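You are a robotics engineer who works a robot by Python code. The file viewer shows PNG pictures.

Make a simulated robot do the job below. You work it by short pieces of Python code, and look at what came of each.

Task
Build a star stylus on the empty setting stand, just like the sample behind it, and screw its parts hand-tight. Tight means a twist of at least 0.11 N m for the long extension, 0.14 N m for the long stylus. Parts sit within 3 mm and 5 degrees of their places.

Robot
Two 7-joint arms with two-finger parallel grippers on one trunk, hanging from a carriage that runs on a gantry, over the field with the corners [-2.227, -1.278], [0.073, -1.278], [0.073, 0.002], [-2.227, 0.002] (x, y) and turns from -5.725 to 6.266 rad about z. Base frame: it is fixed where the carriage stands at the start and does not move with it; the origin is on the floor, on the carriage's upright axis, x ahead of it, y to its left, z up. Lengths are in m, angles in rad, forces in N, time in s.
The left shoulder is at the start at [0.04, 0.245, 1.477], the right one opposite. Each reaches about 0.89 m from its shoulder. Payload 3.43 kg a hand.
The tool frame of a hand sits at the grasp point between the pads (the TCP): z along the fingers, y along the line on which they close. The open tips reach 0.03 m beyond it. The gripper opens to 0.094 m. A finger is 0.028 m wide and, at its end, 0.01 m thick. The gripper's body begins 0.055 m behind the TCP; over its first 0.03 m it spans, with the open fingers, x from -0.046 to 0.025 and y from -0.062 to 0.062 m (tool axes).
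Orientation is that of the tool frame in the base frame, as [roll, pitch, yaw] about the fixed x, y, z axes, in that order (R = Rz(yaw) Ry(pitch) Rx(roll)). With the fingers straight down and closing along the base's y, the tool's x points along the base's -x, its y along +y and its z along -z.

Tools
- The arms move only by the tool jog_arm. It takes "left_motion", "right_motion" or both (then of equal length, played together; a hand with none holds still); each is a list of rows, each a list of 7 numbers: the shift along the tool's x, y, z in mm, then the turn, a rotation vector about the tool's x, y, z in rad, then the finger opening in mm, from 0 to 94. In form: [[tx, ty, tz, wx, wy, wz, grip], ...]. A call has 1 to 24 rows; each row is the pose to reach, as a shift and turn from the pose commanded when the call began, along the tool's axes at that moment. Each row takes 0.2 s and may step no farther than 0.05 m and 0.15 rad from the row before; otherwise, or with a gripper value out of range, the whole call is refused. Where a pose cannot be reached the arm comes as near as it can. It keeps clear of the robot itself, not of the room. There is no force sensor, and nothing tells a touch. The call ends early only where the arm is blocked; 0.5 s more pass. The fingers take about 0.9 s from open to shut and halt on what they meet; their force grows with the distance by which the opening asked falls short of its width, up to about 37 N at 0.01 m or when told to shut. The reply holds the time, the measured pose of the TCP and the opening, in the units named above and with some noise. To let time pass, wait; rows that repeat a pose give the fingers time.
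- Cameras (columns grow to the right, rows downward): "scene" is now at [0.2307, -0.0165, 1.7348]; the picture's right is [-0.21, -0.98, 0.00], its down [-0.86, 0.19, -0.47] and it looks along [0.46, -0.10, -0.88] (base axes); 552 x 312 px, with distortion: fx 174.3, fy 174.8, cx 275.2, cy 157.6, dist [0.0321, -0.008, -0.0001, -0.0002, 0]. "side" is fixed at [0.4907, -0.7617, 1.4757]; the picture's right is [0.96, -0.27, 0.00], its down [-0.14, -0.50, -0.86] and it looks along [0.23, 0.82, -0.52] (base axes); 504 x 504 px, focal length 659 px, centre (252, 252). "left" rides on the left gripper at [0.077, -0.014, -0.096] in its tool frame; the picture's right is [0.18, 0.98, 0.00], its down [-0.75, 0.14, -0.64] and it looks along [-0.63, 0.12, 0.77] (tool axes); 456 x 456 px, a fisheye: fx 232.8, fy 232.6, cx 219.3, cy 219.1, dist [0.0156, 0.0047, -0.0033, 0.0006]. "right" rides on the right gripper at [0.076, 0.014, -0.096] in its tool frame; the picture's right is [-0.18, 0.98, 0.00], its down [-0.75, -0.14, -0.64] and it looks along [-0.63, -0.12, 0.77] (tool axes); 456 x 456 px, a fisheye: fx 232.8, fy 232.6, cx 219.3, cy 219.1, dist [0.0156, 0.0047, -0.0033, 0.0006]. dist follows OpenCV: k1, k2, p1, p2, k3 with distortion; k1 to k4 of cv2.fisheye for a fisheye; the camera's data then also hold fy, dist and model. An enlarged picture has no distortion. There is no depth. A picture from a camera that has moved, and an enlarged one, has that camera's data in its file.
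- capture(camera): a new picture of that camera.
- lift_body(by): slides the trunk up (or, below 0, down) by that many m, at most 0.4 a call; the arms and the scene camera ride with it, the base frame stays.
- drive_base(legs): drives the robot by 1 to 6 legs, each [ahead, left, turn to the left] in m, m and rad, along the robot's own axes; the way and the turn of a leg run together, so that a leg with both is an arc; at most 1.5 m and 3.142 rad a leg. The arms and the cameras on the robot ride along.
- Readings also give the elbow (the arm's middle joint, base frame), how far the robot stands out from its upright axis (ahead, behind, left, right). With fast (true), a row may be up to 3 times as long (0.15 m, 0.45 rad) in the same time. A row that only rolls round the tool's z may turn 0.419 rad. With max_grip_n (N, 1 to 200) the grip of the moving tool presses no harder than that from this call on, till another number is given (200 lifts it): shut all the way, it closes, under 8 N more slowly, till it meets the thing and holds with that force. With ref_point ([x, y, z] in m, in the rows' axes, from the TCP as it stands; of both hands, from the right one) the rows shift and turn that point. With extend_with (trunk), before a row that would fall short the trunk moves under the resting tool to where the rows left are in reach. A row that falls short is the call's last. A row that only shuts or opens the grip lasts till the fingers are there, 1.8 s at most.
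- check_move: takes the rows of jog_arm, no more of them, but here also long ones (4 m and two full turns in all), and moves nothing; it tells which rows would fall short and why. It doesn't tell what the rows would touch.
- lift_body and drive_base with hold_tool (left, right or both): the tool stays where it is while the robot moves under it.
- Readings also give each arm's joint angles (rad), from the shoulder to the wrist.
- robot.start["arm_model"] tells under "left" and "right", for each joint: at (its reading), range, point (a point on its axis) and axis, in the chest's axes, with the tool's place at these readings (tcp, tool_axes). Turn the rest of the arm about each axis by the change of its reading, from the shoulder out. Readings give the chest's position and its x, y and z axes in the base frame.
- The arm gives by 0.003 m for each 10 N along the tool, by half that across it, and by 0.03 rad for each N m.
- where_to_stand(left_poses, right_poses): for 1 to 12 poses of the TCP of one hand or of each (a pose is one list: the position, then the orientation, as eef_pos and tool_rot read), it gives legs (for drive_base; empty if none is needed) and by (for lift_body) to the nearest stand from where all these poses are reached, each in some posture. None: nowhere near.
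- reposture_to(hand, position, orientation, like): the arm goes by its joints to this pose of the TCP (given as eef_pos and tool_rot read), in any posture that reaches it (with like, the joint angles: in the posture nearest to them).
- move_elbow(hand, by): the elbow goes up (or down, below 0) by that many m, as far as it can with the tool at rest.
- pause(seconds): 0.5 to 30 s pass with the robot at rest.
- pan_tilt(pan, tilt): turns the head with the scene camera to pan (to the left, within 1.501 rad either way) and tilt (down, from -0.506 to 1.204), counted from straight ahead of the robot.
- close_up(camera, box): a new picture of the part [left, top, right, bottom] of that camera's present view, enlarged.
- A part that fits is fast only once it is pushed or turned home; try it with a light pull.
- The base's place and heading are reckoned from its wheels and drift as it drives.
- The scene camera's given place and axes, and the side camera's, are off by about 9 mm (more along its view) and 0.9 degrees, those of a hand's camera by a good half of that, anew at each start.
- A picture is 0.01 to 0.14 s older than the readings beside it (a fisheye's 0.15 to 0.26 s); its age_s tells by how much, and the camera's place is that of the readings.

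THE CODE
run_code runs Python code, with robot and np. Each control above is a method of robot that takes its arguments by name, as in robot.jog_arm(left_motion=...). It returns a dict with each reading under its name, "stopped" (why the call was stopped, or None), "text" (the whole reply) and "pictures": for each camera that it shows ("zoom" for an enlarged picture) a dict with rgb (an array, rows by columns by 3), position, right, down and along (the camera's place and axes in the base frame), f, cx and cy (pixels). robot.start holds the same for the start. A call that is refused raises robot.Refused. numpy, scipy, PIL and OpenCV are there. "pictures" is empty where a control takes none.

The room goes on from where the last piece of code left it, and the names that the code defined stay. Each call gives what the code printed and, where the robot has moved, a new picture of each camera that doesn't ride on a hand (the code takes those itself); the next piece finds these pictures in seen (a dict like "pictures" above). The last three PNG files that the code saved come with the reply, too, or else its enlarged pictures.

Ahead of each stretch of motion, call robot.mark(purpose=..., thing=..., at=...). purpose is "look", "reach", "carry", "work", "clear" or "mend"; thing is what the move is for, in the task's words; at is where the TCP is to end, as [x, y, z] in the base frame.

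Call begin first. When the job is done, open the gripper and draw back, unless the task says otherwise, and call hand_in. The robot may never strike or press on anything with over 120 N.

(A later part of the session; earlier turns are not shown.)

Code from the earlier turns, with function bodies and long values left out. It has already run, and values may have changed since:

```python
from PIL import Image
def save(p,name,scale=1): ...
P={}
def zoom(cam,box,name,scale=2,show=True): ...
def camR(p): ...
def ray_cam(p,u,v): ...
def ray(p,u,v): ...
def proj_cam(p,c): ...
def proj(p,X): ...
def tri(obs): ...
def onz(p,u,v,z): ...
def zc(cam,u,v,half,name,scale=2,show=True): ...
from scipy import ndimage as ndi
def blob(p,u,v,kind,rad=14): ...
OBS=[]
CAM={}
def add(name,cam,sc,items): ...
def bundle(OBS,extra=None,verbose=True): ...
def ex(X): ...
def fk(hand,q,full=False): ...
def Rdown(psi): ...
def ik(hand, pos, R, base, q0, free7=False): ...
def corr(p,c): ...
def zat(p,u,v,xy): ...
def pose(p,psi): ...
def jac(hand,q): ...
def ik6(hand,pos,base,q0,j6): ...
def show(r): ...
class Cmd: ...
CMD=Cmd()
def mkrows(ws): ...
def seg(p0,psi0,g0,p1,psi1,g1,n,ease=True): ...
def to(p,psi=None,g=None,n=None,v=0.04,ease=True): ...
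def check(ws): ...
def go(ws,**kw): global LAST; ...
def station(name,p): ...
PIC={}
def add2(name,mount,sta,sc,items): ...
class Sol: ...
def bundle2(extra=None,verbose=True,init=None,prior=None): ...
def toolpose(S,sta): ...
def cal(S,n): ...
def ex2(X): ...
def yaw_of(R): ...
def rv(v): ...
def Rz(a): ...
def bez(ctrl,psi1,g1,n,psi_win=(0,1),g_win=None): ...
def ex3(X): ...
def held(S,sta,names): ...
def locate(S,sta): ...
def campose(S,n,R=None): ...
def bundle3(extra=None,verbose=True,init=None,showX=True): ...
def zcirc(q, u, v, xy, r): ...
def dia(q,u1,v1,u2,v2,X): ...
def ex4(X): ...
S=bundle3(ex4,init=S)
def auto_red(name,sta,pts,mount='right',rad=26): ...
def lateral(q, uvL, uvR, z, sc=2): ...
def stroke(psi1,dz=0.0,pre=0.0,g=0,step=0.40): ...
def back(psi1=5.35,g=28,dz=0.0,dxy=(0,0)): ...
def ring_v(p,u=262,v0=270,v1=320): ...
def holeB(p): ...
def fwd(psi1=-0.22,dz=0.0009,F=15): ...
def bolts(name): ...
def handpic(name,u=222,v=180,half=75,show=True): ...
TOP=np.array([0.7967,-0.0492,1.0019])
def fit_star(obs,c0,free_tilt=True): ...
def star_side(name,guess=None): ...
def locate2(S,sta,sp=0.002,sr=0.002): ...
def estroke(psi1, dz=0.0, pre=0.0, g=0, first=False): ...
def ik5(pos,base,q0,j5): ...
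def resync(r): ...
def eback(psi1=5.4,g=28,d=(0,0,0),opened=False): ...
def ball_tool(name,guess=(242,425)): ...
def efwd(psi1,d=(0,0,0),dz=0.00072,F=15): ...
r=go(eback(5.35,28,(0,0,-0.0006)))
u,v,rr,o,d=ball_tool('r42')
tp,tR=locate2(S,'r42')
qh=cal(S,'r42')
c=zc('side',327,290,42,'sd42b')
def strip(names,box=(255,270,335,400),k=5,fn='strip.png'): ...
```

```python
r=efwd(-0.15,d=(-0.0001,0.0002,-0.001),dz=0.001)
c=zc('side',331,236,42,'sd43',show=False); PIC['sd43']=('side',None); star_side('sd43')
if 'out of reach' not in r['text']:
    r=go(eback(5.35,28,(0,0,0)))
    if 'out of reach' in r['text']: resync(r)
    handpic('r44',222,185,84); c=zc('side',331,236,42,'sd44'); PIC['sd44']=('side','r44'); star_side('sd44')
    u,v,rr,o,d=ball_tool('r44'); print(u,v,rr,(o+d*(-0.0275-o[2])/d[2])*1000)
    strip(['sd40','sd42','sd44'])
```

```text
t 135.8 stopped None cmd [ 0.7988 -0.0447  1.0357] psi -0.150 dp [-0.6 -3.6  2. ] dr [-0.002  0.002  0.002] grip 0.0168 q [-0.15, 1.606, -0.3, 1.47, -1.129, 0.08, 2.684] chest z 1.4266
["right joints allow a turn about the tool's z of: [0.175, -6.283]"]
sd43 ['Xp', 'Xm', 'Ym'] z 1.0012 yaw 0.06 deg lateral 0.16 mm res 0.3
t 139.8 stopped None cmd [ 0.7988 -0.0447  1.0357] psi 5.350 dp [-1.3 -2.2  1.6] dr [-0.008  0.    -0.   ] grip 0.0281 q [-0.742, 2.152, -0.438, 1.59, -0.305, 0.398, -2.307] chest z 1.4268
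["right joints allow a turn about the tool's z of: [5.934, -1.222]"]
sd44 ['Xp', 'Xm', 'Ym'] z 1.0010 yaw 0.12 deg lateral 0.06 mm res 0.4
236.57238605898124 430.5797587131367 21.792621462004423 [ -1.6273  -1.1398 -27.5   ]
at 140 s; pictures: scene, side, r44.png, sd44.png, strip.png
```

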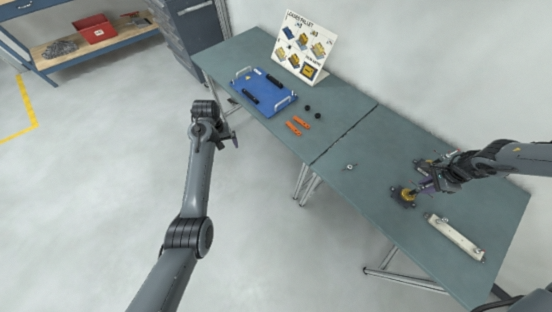

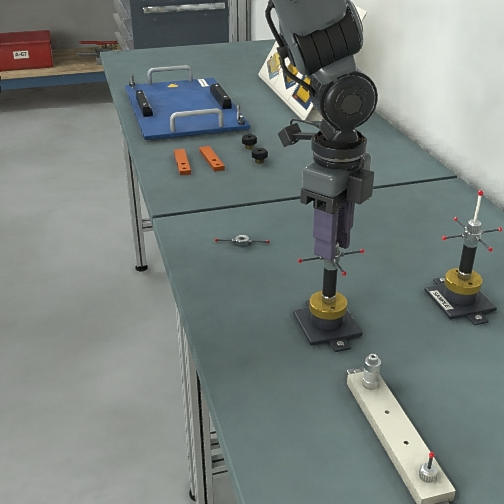

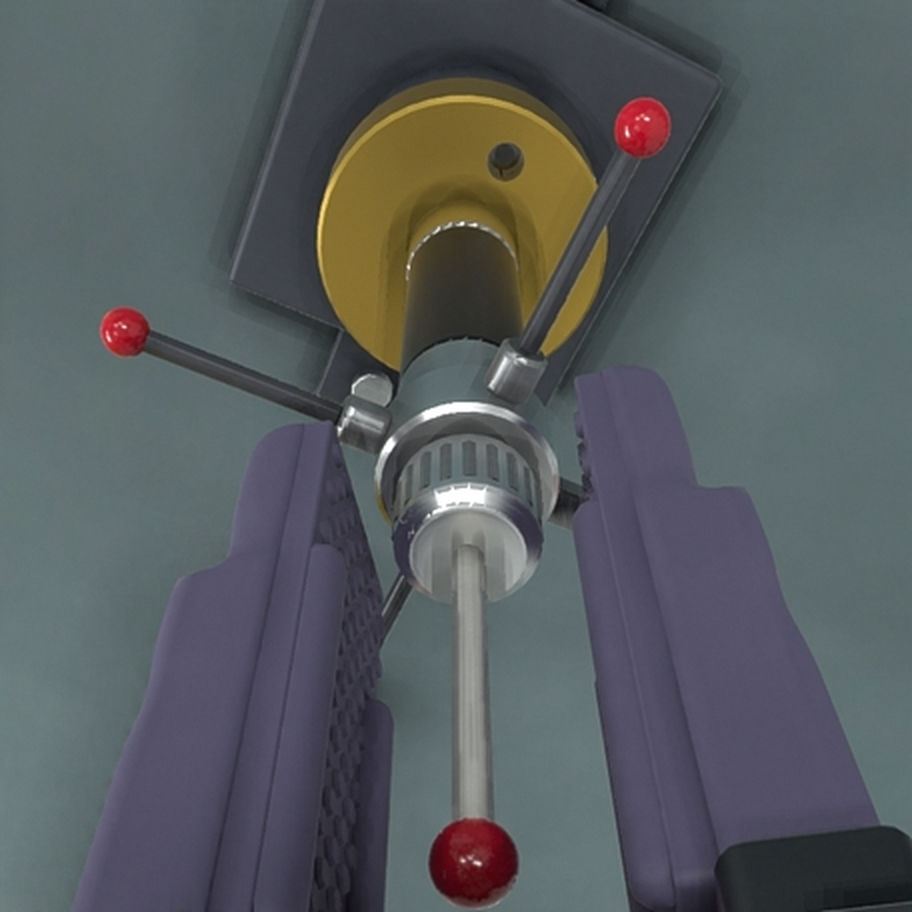

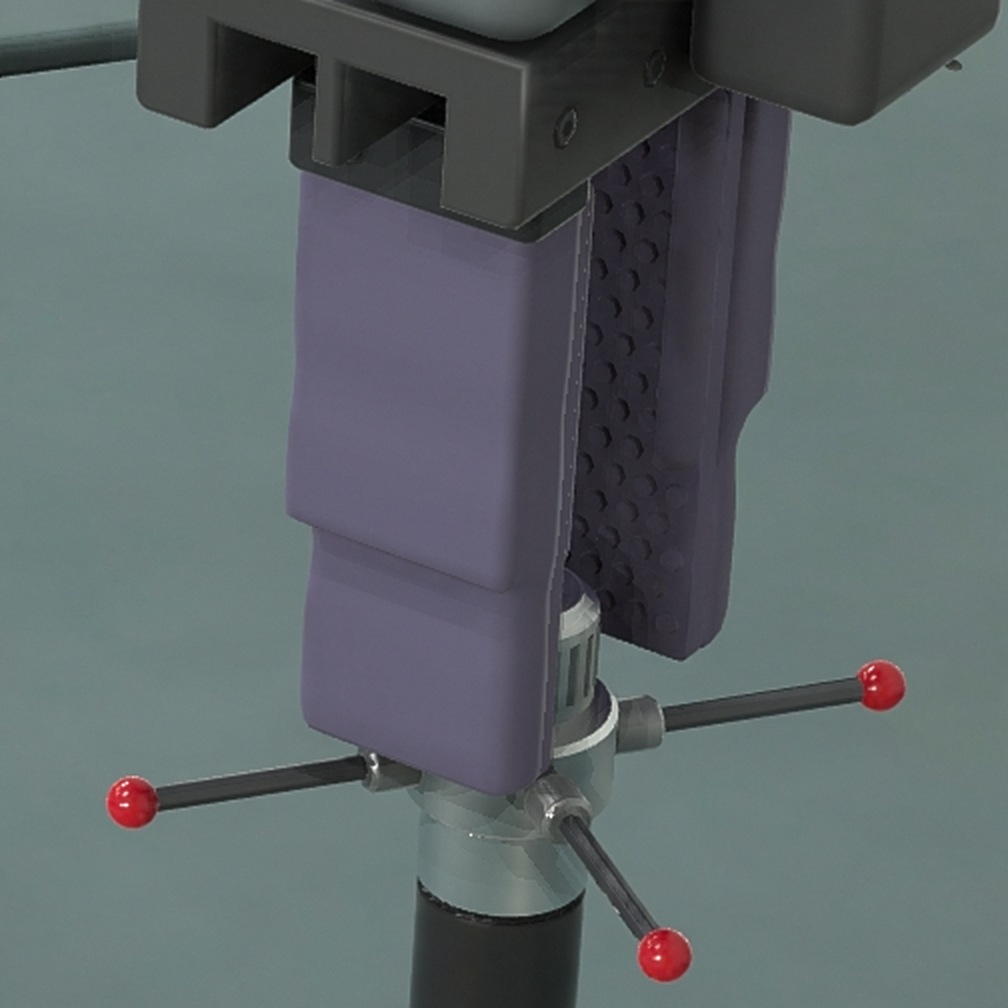

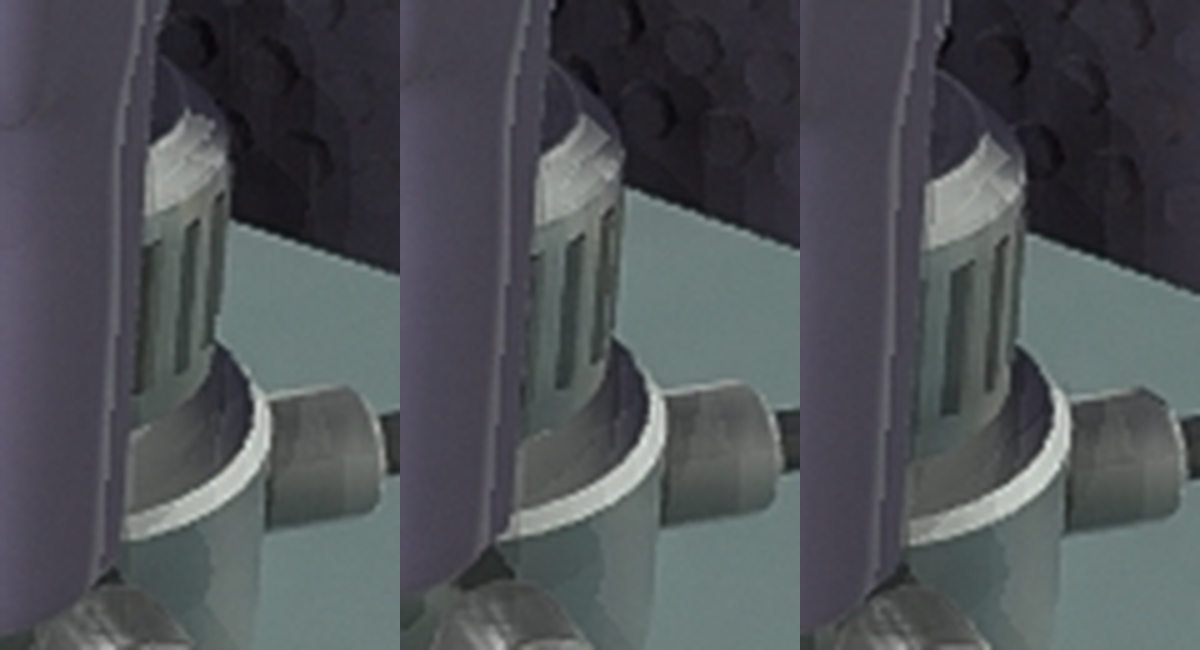

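```python
add2('r44','right','r44',2,[('hA',506,162)]); add2('sd44','side','r44',2,[('T_c3',566,128.5),('T_c2',655,68)])
tp,tR=locate2(S,'r44'); dxy=(TOP-tp)[:2]; print('tool',tp,tR[:,2],'axis-tool',dxy*1000,'tips above hub',(tp[2]-0.0302-1.0068)*1000)
u,v,rr,o,d=ball_tool('r44'); zt=-(1.0681-tp[2]); bt=o+d*(zt-o[2])/d[2]; bw=(tR@bt)[:2]; print('ball in tool',bt*1000,'world',bw*1000)
dd=0.35*(dxy+bw)
if np.linalg.norm(dd)<0.002 and tp[2]-0.037>1.0025:
    r=efwd(-0.15,d=(dd[0],dd[1],0.0),dz=0.0007)
    c=zc('side',331,236,42,'sd45',show=False); PIC['sd45']=('side',None); star_side('sd45')
    if 'out of reach' not in r['text']:
        r=go(eback(5.35,28,(0,0,0)))
        if 'out of reach' in r['text']: resync(r)
        handpic('r46',222,185,84); c=zc('side',331,236,42,'sd46'); PIC['sd46']=('side','r46'); star_side('sd46')
        strip(['sd42','sd44','sd46'])
```

```text
locate r44 [-0.0003 -0.0012 -0.0003  0.0001  0.0007  0.0002] res [-0.2 -0.1 -0.2  0.   0.  -0. ]
tool [ 0.7971 -0.0485  1.0397] [-0.0015 -0.0053 -1.    ] axis-tool [-0.356  -0.7316] tips above hub 2.663946542553308
ball in tool [ -0.5029  -0.9599 -28.4361] world [-0.4308 -0.8251]
t 144.3 stopped None cmd [ 0.7985 -0.0452  1.035 ] psi -0.150 dp [-0.4 -2.2  1.7] dr [0.002 0.003 0.003] grip 0.017 q [-0.138, 1.606, -0.318, 1.47, -1.121, 0.082, 2.683] chest z 1.4268
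["right joints allow a turn about the tool's z of: [0.175, -6.283]"]
sd45 ['Xp', 'Xm', 'Ym'] z 1.0013 yaw 0.16 deg lateral -0.11 mm res 0.4
t 148.1 stopped None cmd [ 0.7985 -0.0452  1.035 ] psi 5.350 dp [-0.3 -2.6  2.5] dr [-0.004  0.004 -0.   ] grip 0.0277 q [-0.822, 2.244, -0.51, 1.595, -0.122, 0.419, -2.197] chest z 1.4286
["right joints allow a turn about the tool's z of: [5.76, -1.222]"]
sd46 ['Xp', 'Xm', 'Ym'] z 1.0011 yaw 0.22 deg lateral 0.01 mm res 0.3
at 148 s; pictures: scene, side, r46.png, sd46.png, strip.png
```

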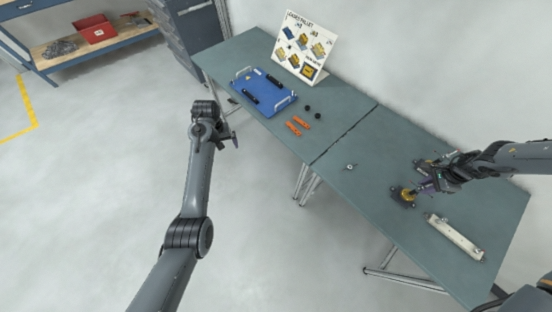

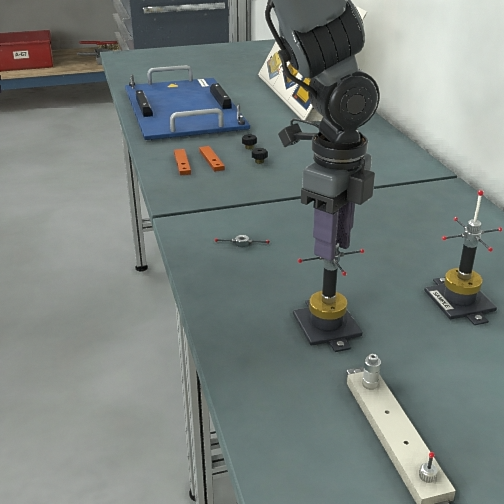

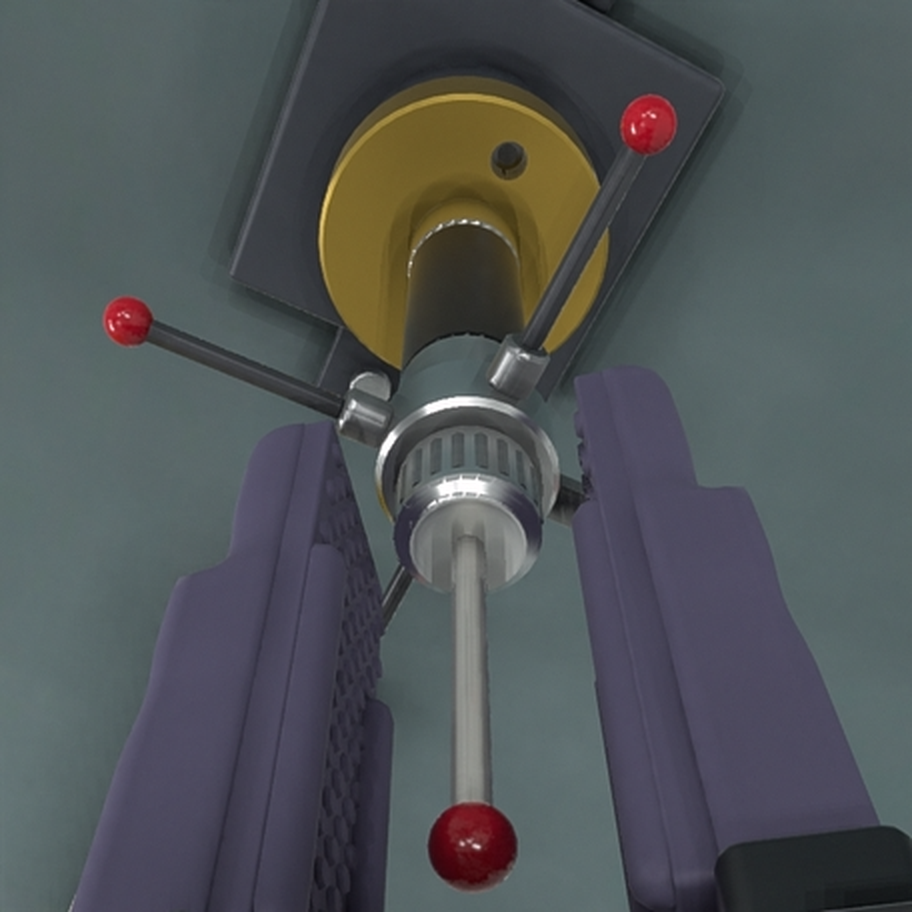

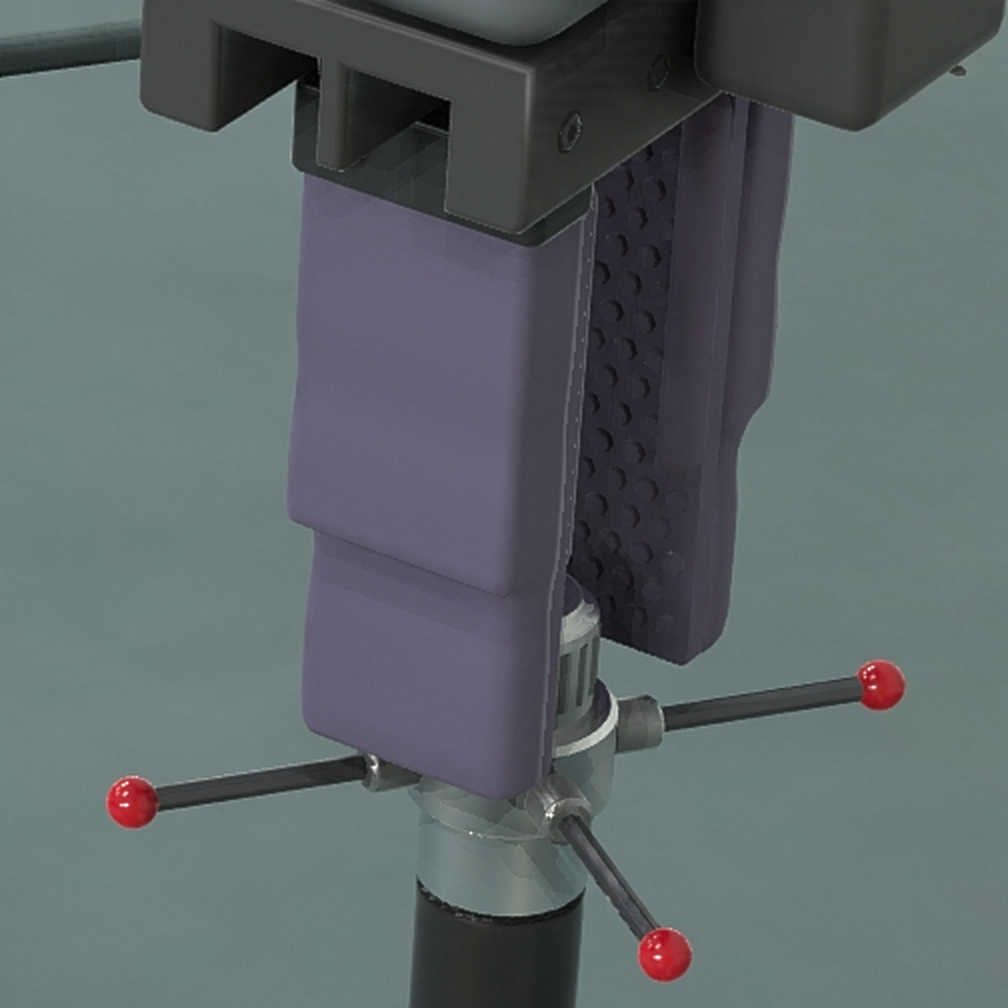

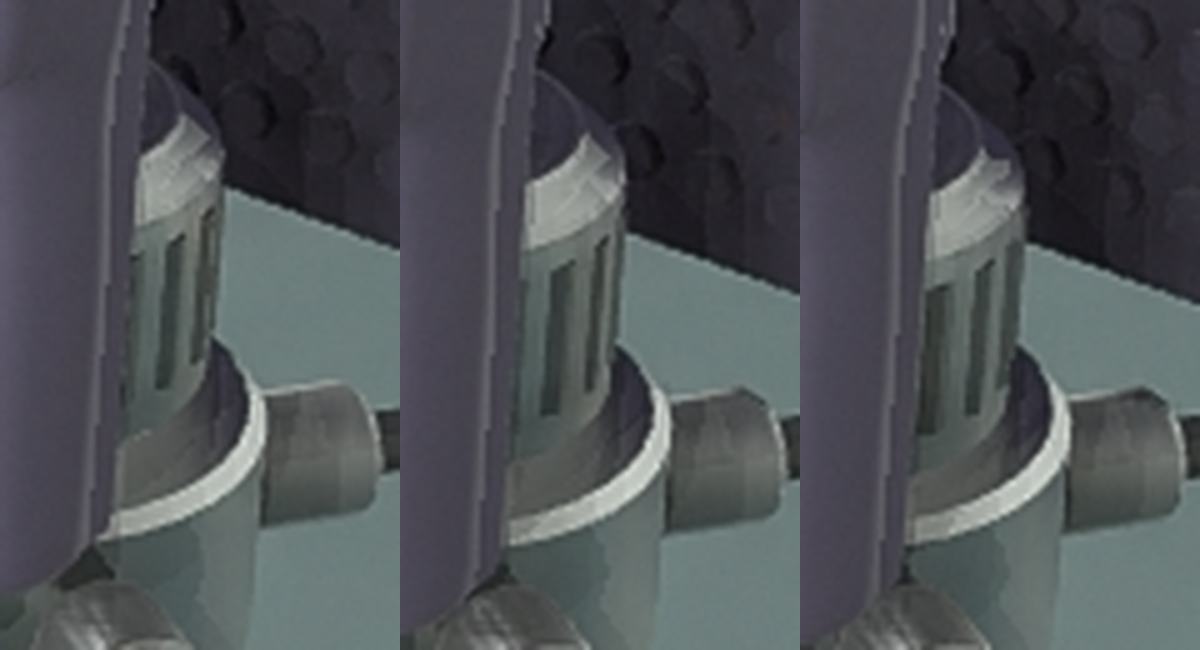

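```python
add2('r46','right','r46',2,[('hA',509,160)]); add2('sd46','side','r46',2,[('T_c3',570,133),('T_c2',658.5,73)])
tp,tR=locate2(S,'r46'); dxy=(TOP-tp)[:2]; print('tool',tp,tR[:,2],'axis-tool',dxy*1000,'tips above hub',(tp[2]-0.0302-1.0068)*1000)
u,v,rr,o,d=ball_tool('r46'); zt=-(1.0674-tp[2]); bt=o+d*(zt-o[2])/d[2]; bw=(tR@bt)[:2]; print('ball in tool',bt*1000,'world',bw*1000)
dd=0.35*(dxy+bw)
if np.linalg.norm(dd)<0.002:
    r=efwd(2.05,d=(dd[0],dd[1],0.0003),dz=0.0005)
    handpic('r47',226,180,40); c=zc('side',331,236,42,'sd47'); PIC['sd47']=('side',None); star_side('sd47')
```

```text
locate r46 [ 0.0001 -0.0012 -0.0005  0.      0.0005  0.0002] res [-0.2 -0.1 -0.3  0.2  0.2 -0.2]
tool [ 0.797  -0.0491  1.0395] [-0.0038 -0.0042 -1.    ] axis-tool [-0.3121 -0.0507] tips above hub 2.4851162621273293
ball in tool [  1.0291  -0.7524 -27.9149] world [-1.1111  0.4968]
t 151.9 stopped None cmd [ 0.798  -0.0451  1.0348] psi 2.050 dp [-1.  -2.4  3.5] dr [-0.001 -0.002  0.002] grip 0.017 q [-0.398, 1.684, -0.169, 1.496, -1.011, 0.145, 0.55] chest z 1.4309
["right joints allow a turn about the tool's z of: [2.618, -4.538]"]
sd47 ['Xp', 'Xm', 'Ym'] z 1.0013 yaw 0.19 deg lateral -0.60 mm res 1.1
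at 152 s; pictures: scene, side, r47.png, sd47.png
```

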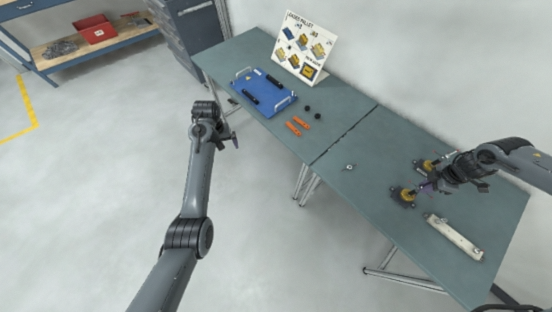

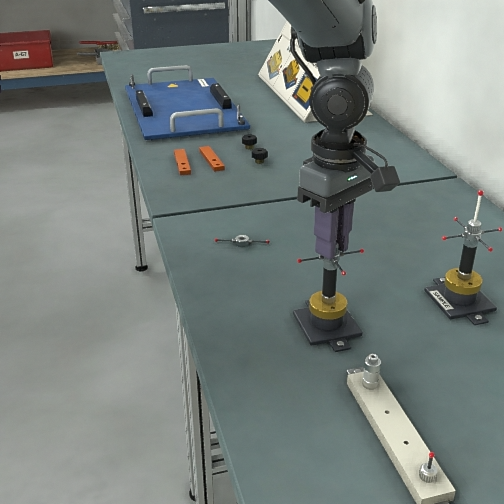

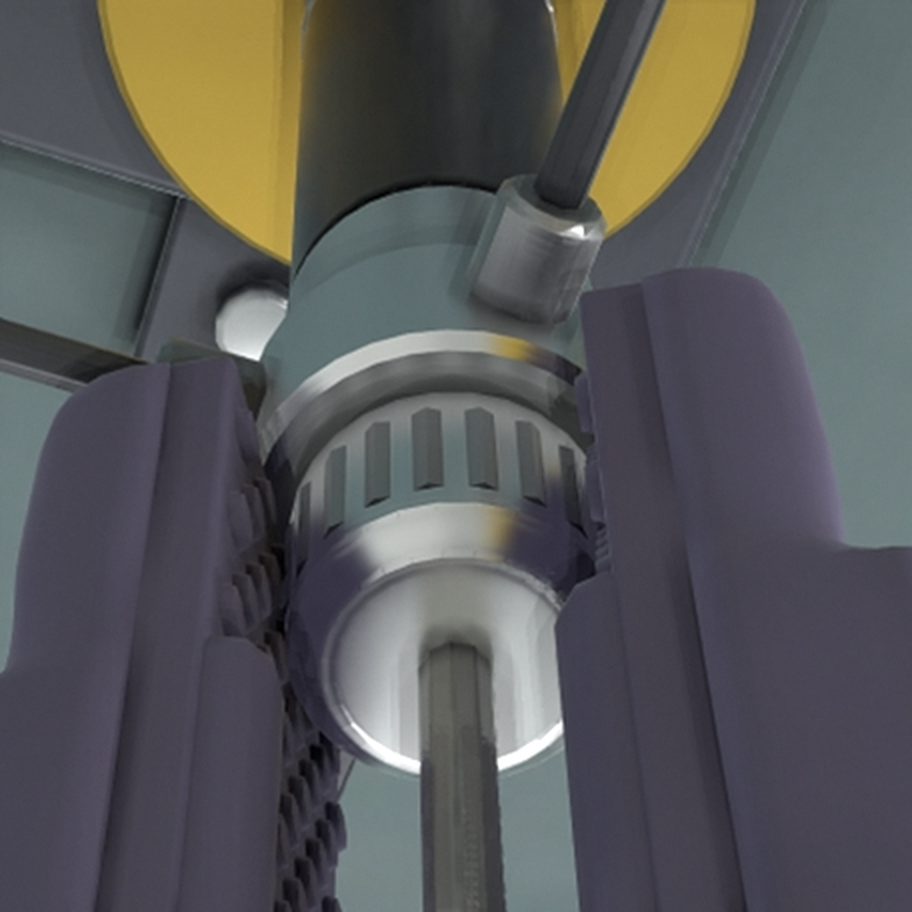

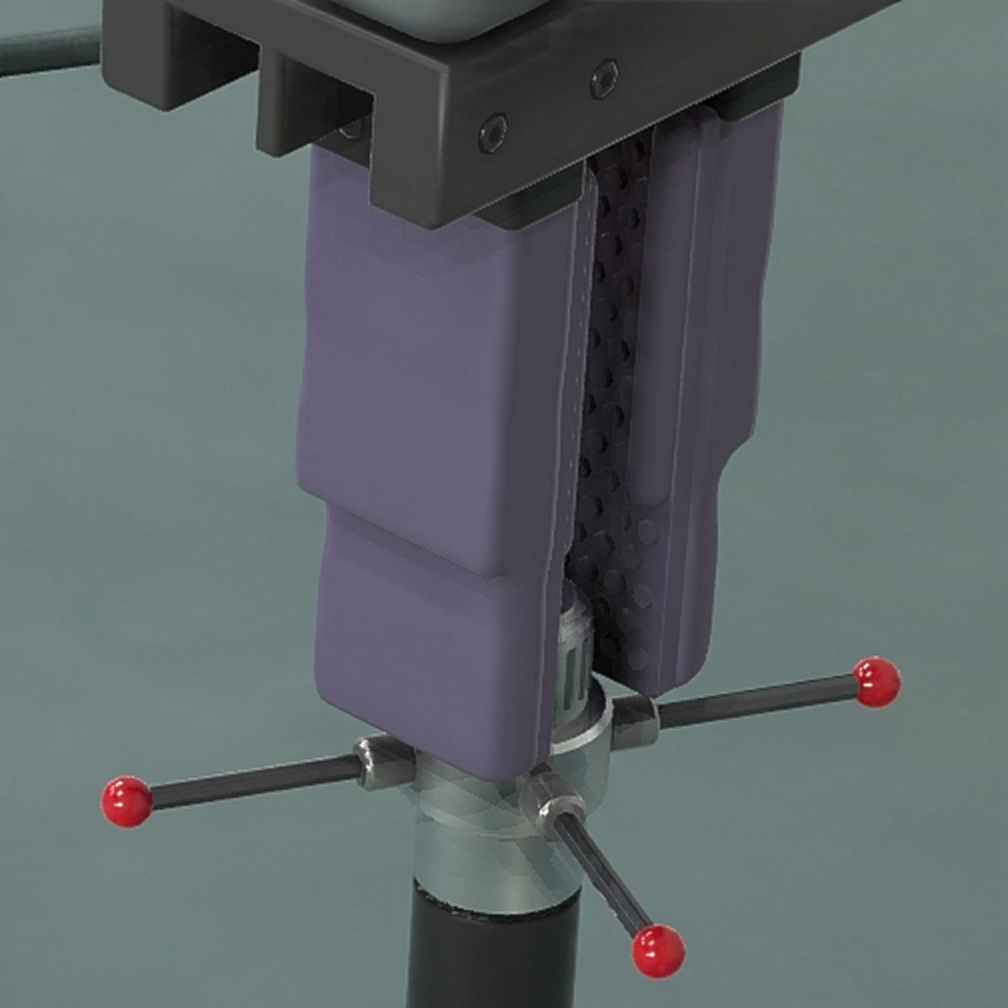

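```python
def knurl(name):
    g=P[name]['rgb'].astype(float).mean(2); pr=g[218:236,175:278].mean(0); pr=pr-ndi.gaussian_filter1d(pr,10)
    st=g[335:380,195:262].mean(0); dk=np.where(st<0.5*(st.min()+np.median(np.r_[st[:8],st[-8:]])))[0]
    x=np.arange(len(pr))+175; w=np.hanning(len(pr)); z=np.sum(-pr*w*np.exp(2j*np.pi*(x-226)/25.5))
    return np.angle(z)/(2*np.pi)*0.314
ph0=knurl('r47'); print('phase',ph0); slip=0; prev=ph0
for k in range(8):
    p=CMD.p.copy(); s0=CMD.psi
    r=go([(p+[0,0,-0.00002],s0-a,0) for a in (0.06,0.11,0.125,0.125)],max_grip_n=20)
    n='r48_%d'%k; handpic(n,226,180,40,show=False); c=zc('side',331,236,42,'sd48',show=False); PIC['sd48']=('side',None); x=star_side('sd48')
    ph=knurl(n); d=(ph-prev+0.157)%0.314-0.157; prev=ph; slip+=d; print('   knurl moved %.3f, total %.3f'%(d,slip))
    if abs(np.degrees(x[1]))>1.8 or abs(d)>0.06 or 'out of reach' in r['text']: break
save(P[n],'r48.png',2); save(P['sd48'],'sd48.png',2)
```

```text
phase -0.14215210828439143
t 152.7 stopped None cmd [ 0.798  -0.0451  1.0348] psi 1.925 dp [-0.5 -2.6  3.3] dr [-0.     0.001  0.004] grip 0.0167 q [-0.386, 1.663, -0.155, 1.487, -1.038, 0.129, 0.653] chest z 1.431
["right joints allow a turn about the tool's z of: [2.443, -4.538]"]
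sd48 ['Xp', 'Xm', 'Ym'] z 1.0012 yaw -0.10 deg lateral -0.11 mm res 0.5
   knurl moved -0.023, total -0.023
t 153.7 stopped None cmd [ 0.798  -0.0451  1.0347] psi 1.800 dp [-0.5 -2.   3.5] dr [-0.003 -0.001  0.001] grip 0.0167 q [-0.433, 1.67, -0.12, 1.489, -1.026, 0.131, 0.792] chest z 1.4329
["right joints allow a turn about the tool's z of: [2.269, -4.712]"]
sd48 ['Xp', 'Xm', 'Ym'] z 1.0015 yaw -0.36 deg lateral -0.11 mm res 1.0
   knurl moved -0.022, total -0.044
t 154.6 stopped None cmd [ 0.798  -0.0451  1.0347] psi 1.675 dp [ 1.7 -1.9  3. ] dr [0.001 0.002 0.004] grip 0.0167 q [-0.414, 1.649, -0.112, 1.478, -1.054, 0.12, 0.895] chest z 1.4329
["right joints allow a turn about the tool's z of: [2.269, -4.887]"]
sd48 ['Xp', 'Xm', 'Ym'] z 1.0015 yaw -0.59 deg lateral 0.07 mm res 0.8
   knurl moved -0.014, total -0.059
t 155.9 stopped None cmd [ 0.798  -0.0451  1.0347] psi 1.550 dp [ 1.2 -2.   3. ] dr [0.001 0.002 0.003] grip 0.0167 q [-0.37, 1.635, -0.138, 1.477, -1.07, 0.106, 1.012] chest z 1.4329
["right joints allow a turn about the tool's z of: [2.094, -4.887]"]
sd48 ['Xp', 'Xm', 'Ym'] z 1.0012 yaw -0.69 deg lateral -0.26 mm res 0.7
   knurl moved -0.021, total -0.080
t 156.8 stopped None cmd [ 0.798  -0.0451  1.0347] psi 1.425 dp [-1.6 -2.2  2.7] dr [-0.001 -0.002  0.004] grip 0.0167 q [-0.316, 1.651, -0.199, 1.492, -1.061, 0.11, 1.15] chest z 1.4288
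["right joints allow a turn about the tool's z of: [1.745, -5.061]"]
sd48 ['Xp', 'Xm', 'Ym'] z 1.0014 yaw -0.72 deg lateral -0.70 mm res 1.2
   knurl moved -0.035, total -0.115
t 157.7 stopped None cmd [ 0.798  -0.0451  1.0347] psi 1.300 dp [ 1.4 -0.6  2.1] dr [0.002 0.002 0.002] grip 0.0168 q [-0.335, 1.648, -0.182, 1.484, -1.059, 0.119, 1.269] chest z 1.4292
["right joints allow a turn about the tool's z of: [1.745, -5.236]"]
sd48 ['Xp', 'Xm', 'Ym'] z 1.0012 yaw -1.07 deg lateral -0.20 mm res 0.6
   knurl moved -0.110, total -0.225
at 158 s; pictures: scene, side, r48.png, sd48.png
```

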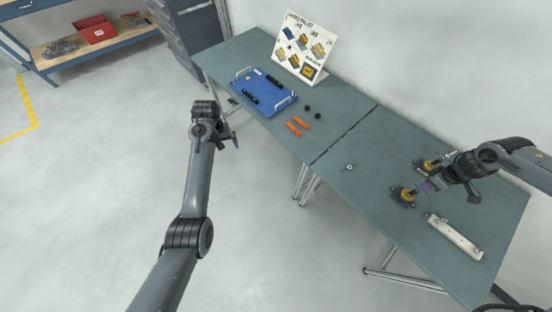

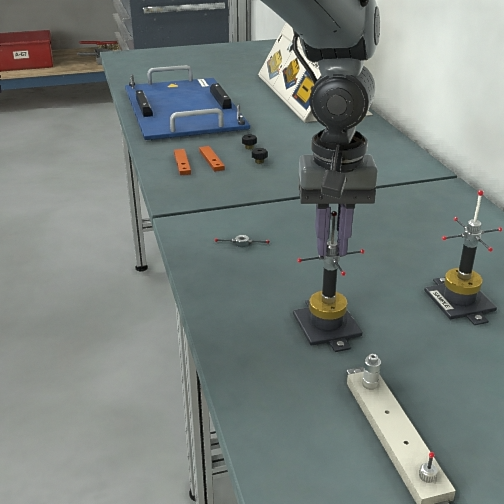

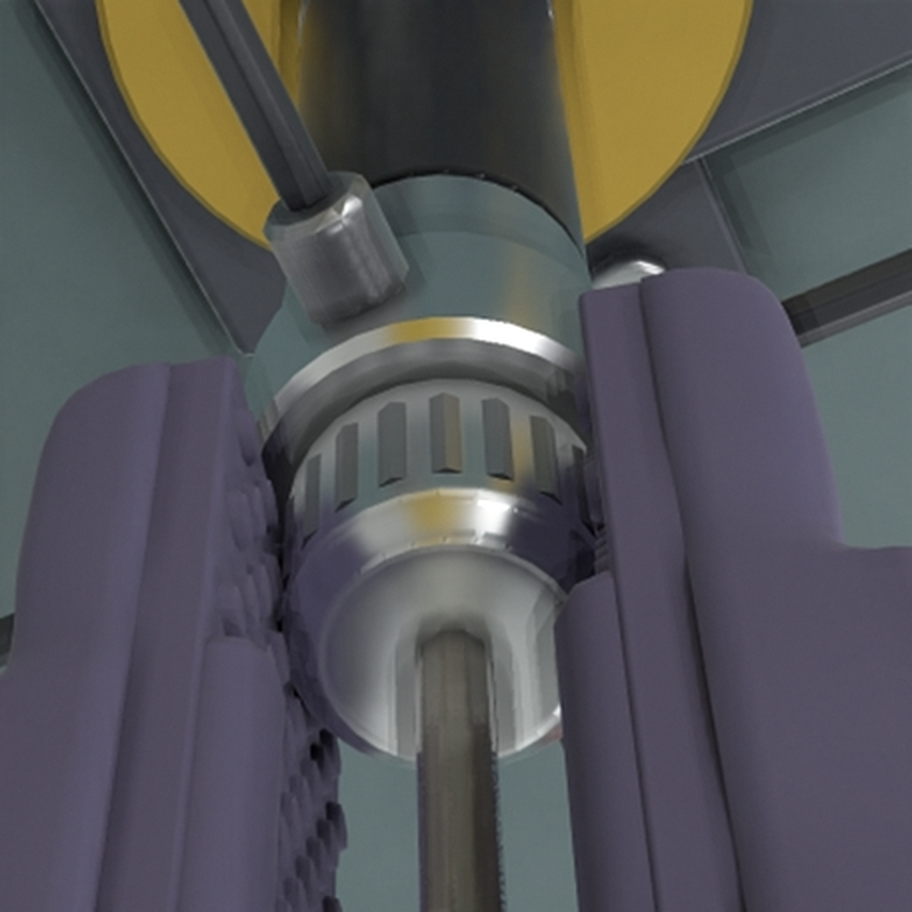

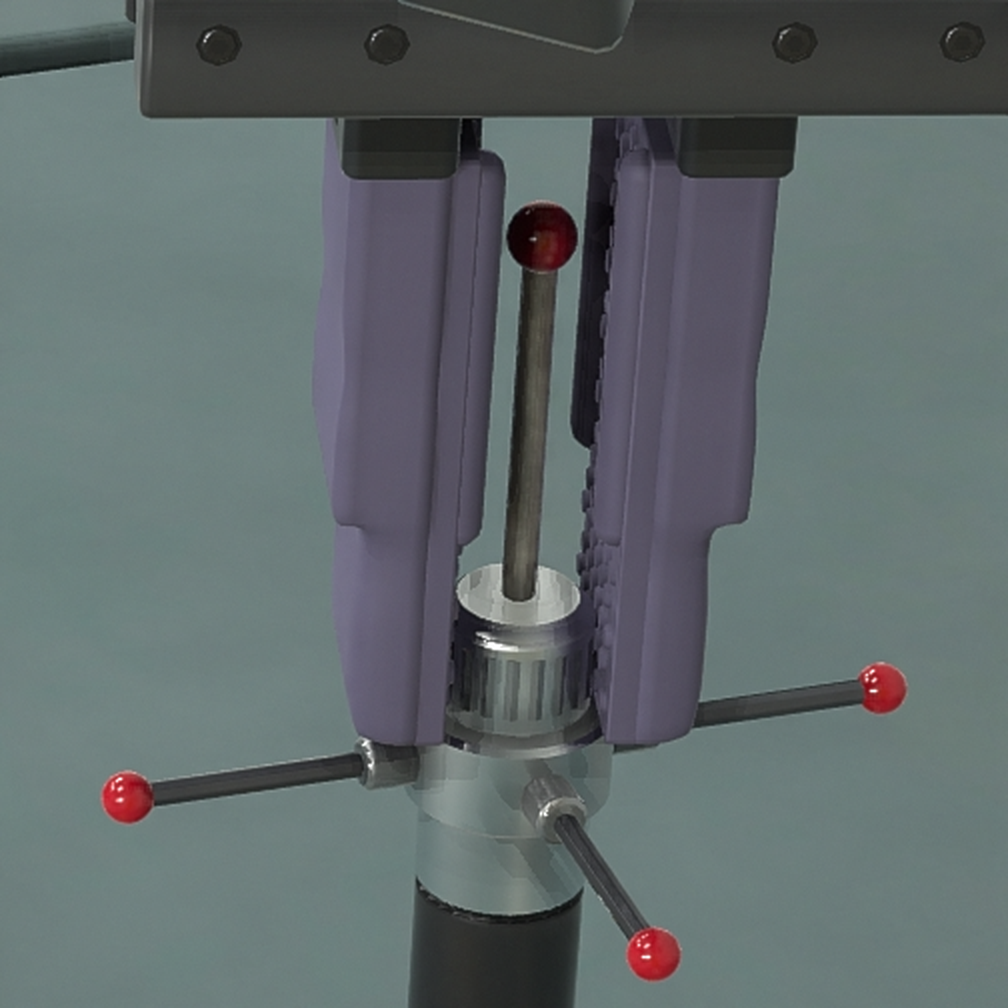

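```python
P['R49']=robot.capture(camera='right')['pictures']['right']; save(P['R49'],'R49.png',2); station('R49',P['R49']); PIC['R49']=('right','R49')
q=cal(S,'R49')
for k in ('tA','tB','mT','mXm','mXp','mYp','mYm','ssty','sext','bL','bR'): print(k,np.round(proj(q,S.X[k])[0]*2))
qs=cal(S,'sd48'); u,v,rr=blob(P['sd48'],271,118,'red',26); print('ball',u,v,rr,'z',zat(qs,271.3,117.8,TOP[:2]),'sample',S.X['mT'][2])
```

```text
tA [693. 502.]
tB [594. 514.]
mT [ 41. 627.]
mXm [132. 507.]
mXp [ 63. 543.]
mYp [151. 574.]
mYm [ 33. 472.]
ssty [ 135. -205.]
sext [263. -21.]
bL [485. 329.]
bR [399. 166.]
ball 273.20713391739673 118.71902377972465 15.947714540361222 z 1.0670411861792182 sample 1.0670691217088892
at 158 s; pictures: R49.png
```

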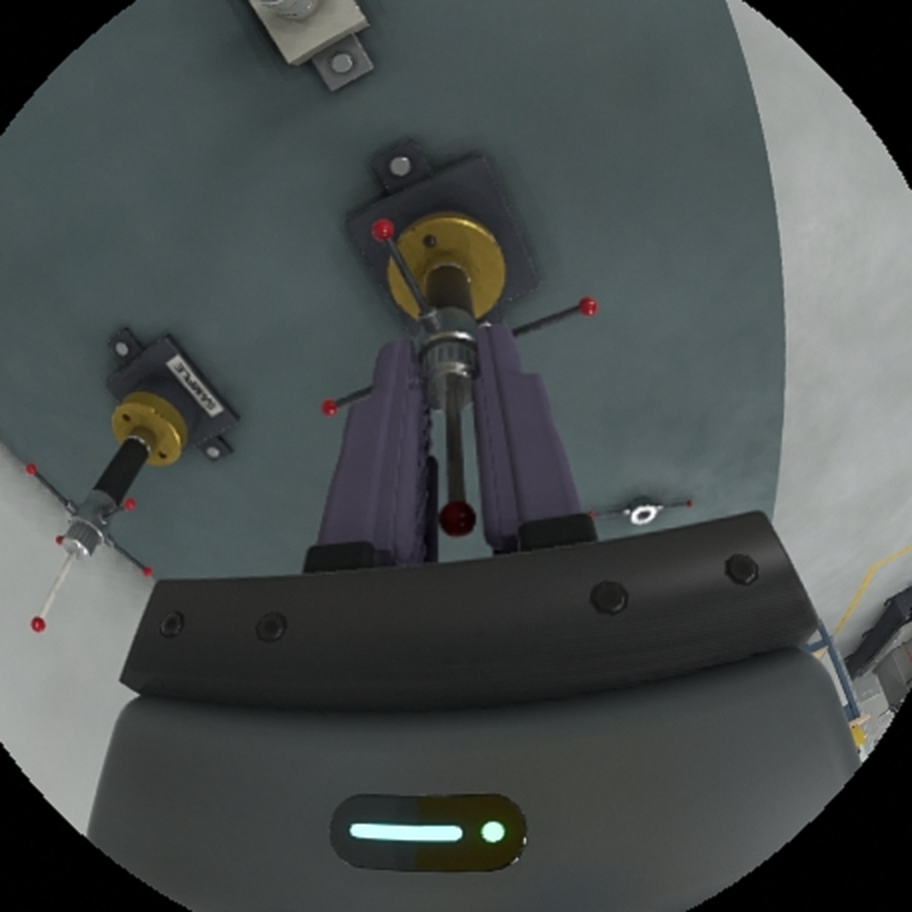

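```python
def pose_auto(sta,pts=('mT','mXm','mYm','tA')):
    p=robot.capture(camera='right')['pictures']['right']; P[sta]=p; station(sta,p); PIC[sta]=('right',sta); CAM[sta]='right'; q=cal(S,sta)
    for k in list(pts)+['bR']:
        u,v=proj(q,S.X[k])[0]; n=sta+'_'+k; z=zc('right',u,v,22,n,show=False); PIC[n]=('right',sta); CAM[n]='right'
        u,v=proj(cal(S,n),S.X[k])[0]
        try:
            if k=='bR':
                g=z['rgb'].astype(float).mean(2); m=g>0.5*(np.percentile(g,30)+g[int(v),int(u)]); lab,_=ndi.label(m); mm=ndi.binary_fill_holes(lab==lab[int(v),int(u)]); cy,cx=ndi.center_of_mass(mm); u2,v2=cx+.5,cy+.5
            else: u2,v2,rr=blob(z,u,v,'red',45)
            if np.hypot(u2-u,v2-v)<30: OBS.append((n,k,u2,v2,1.0))
        except Exception as e: print(k,e)
    tp,tR=locate2(S,sta,sr=0.006); print(sta,tp,'yaw %.4f'%yaw_of(tR),'cmd %.4f'%CMD.psi,tR[:,2]); return yaw_of(tR)
yA=pose_auto('q0'); psiA=CMD.psi
p=CMD.p.copy(); s0=CMD.psi
r=go([(p,s0-a,0) for a in (0.02,0.06,0.10,0.13,0.145,0.15,0.15)],max_grip_n=22)
yB=pose_auto('q1')
handpic('r50',226,180,40); c=zc('side',331,236,42,'sd50'); PIC['sd50']=('side',None); x=star_side('sd50')
ph=knurl('r50'); print('knurl moved',(ph-prev+0.235)%0.314-0.235)
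```

```text
locate q0 [-0.0003  0.     -0.0002 -0.0014 -0.0014  0.0097] res [-0.2 -0.3  0.3  0.3 -0.1 -0.   0.1 -0.1 -0.1  0. ]
q0 [ 0.7968 -0.0477  1.0393] yaw 1.3112 cmd 1.3000 [-0.0013  0.0003 -1.    ]
t 159.2 stopped None cmd [ 0.798  -0.0451  1.0347] psi 1.150 dp [ 0.4 -3.   3. ] dr [0.    0.003 0.004] grip 0.0166 q [-0.312, 1.63, -0.18, 1.475, -1.087, 0.103, 1.401] chest z 1.4292
["right joints allow a turn about the tool's z of: [1.571, -5.411]"]
locate q1 [ 0.0001  0.0004  0.0008 -0.0005  0.0031  0.0015] res [-0.1 -0.3  0.4  0.2 -0.1  0.2 -0.1  0.4 -0.2 -0.3]
q1 [ 0.7976 -0.0487  1.0393] yaw 1.1557 cmd 1.1500 [-0.006   0.0003 -1.    ]
sd50 ['Xp', 'Xm', 'Ym'] z 1.0007 yaw -1.41 deg lateral 0.33 mm res 0.6
knurl moved -0.14235988753798673
at 159 s; pictures: scene, side, r50.png, sd50.png
```

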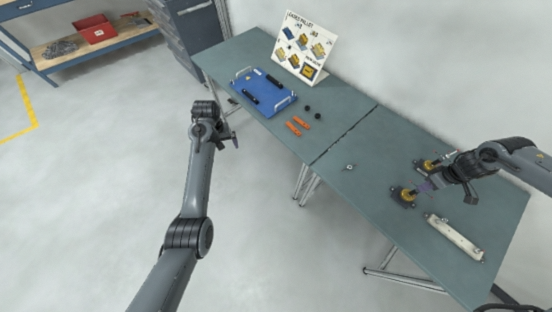

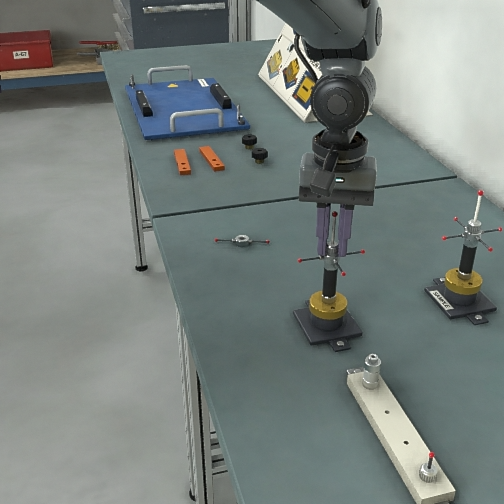

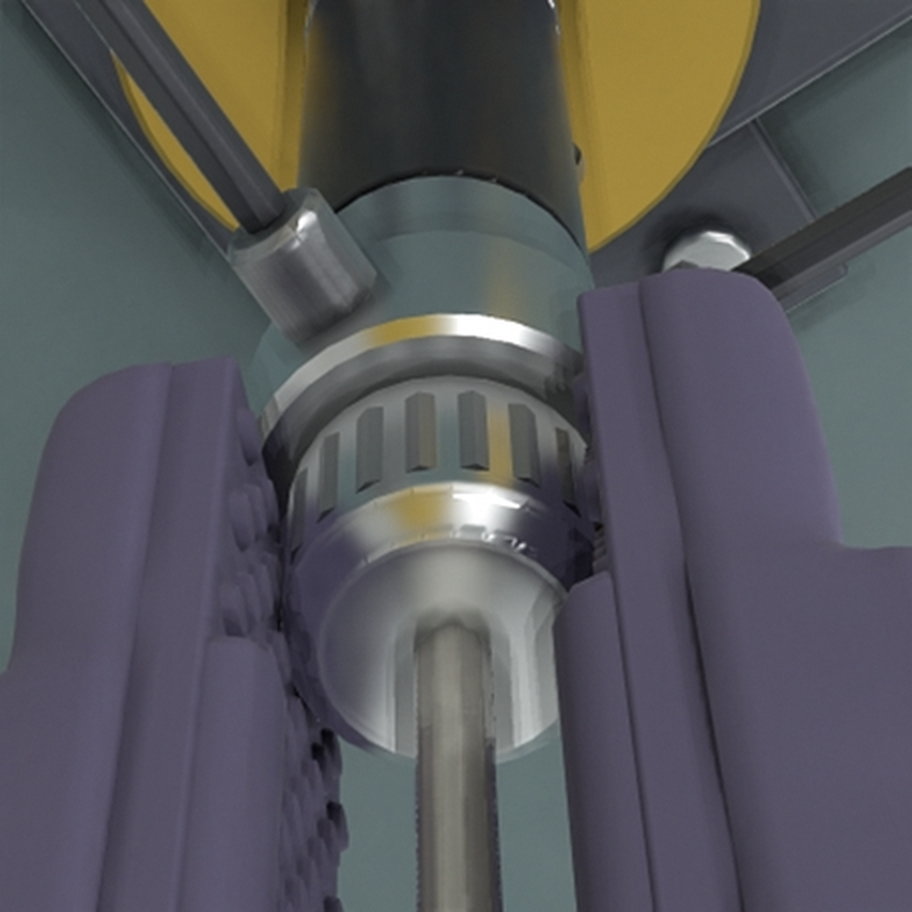

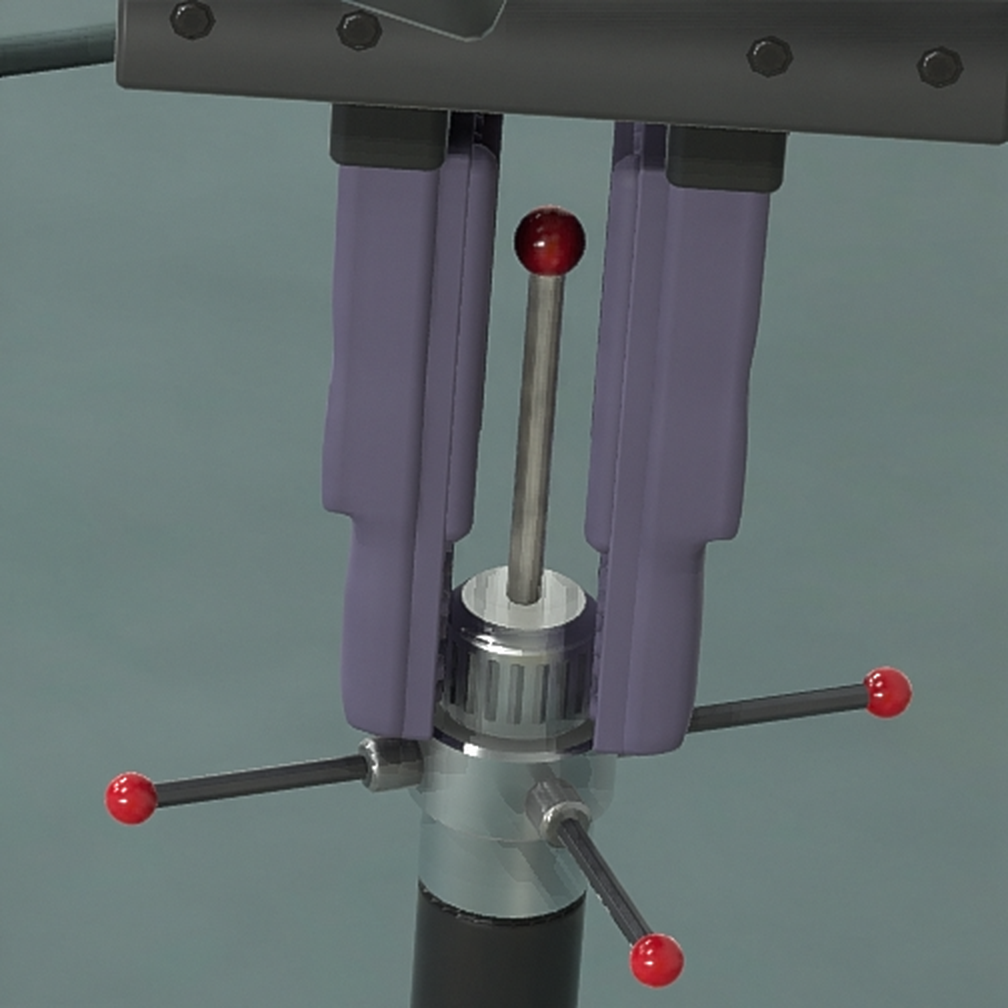

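```python
robot.mark(purpose='clear',thing='long stylus',at=[0.72,-0.09,1.14])
r=go([(CMD.p.copy(),CMD.psi,44)])
yC=pose_auto('q2'); print('spring-back %.4f rad = %.2f N m'%(yB-yC,(yB-yC)/0.03),'(earlier step: %.2f N m)'%(((yA-psiA)-(yC-CMD.psi))/0.03))
handpic('r51',226,180,40); c=zc('side',331,236,42,'sd51'); PIC['sd51']=('side',None); x=star_side('sd51')
```

```text
t 160.2 stopped None cmd [ 0.798  -0.0451  1.0347] psi 1.150 dp [-0.7 -4.1  2.2] dr [0.    0.003 0.004] grip 0.0437 q [-0.309, 1.635, -0.194, 1.478, -1.077, 0.108, 1.405] chest z 1.4291
["right joints allow a turn about the tool's z of: [1.571, -5.411]"]
locate q2 [-0.     -0.0005  0.0001 -0.0002  0.0007  0.0001] res [-0.2 -0.3  0.4  0.2 -0.2  0.  -0.   0.1 -0.1 -0.1]
q2 [ 0.7968 -0.0494  1.0383] yaw 1.1541 cmd 1.1500 [-0.0049 -0.0008 -1.    ]
spring-back 0.0017 rad = 0.06 N m (earlier step: 0.24 N m)
sd51 ['Xp', 'Xm', 'Yp', 'Ym'] z 1.0011 yaw -1.15 deg lateral 0.01 mm res 0.4
at 160 s; pictures: scene, side, r51.png, sd51.png
```

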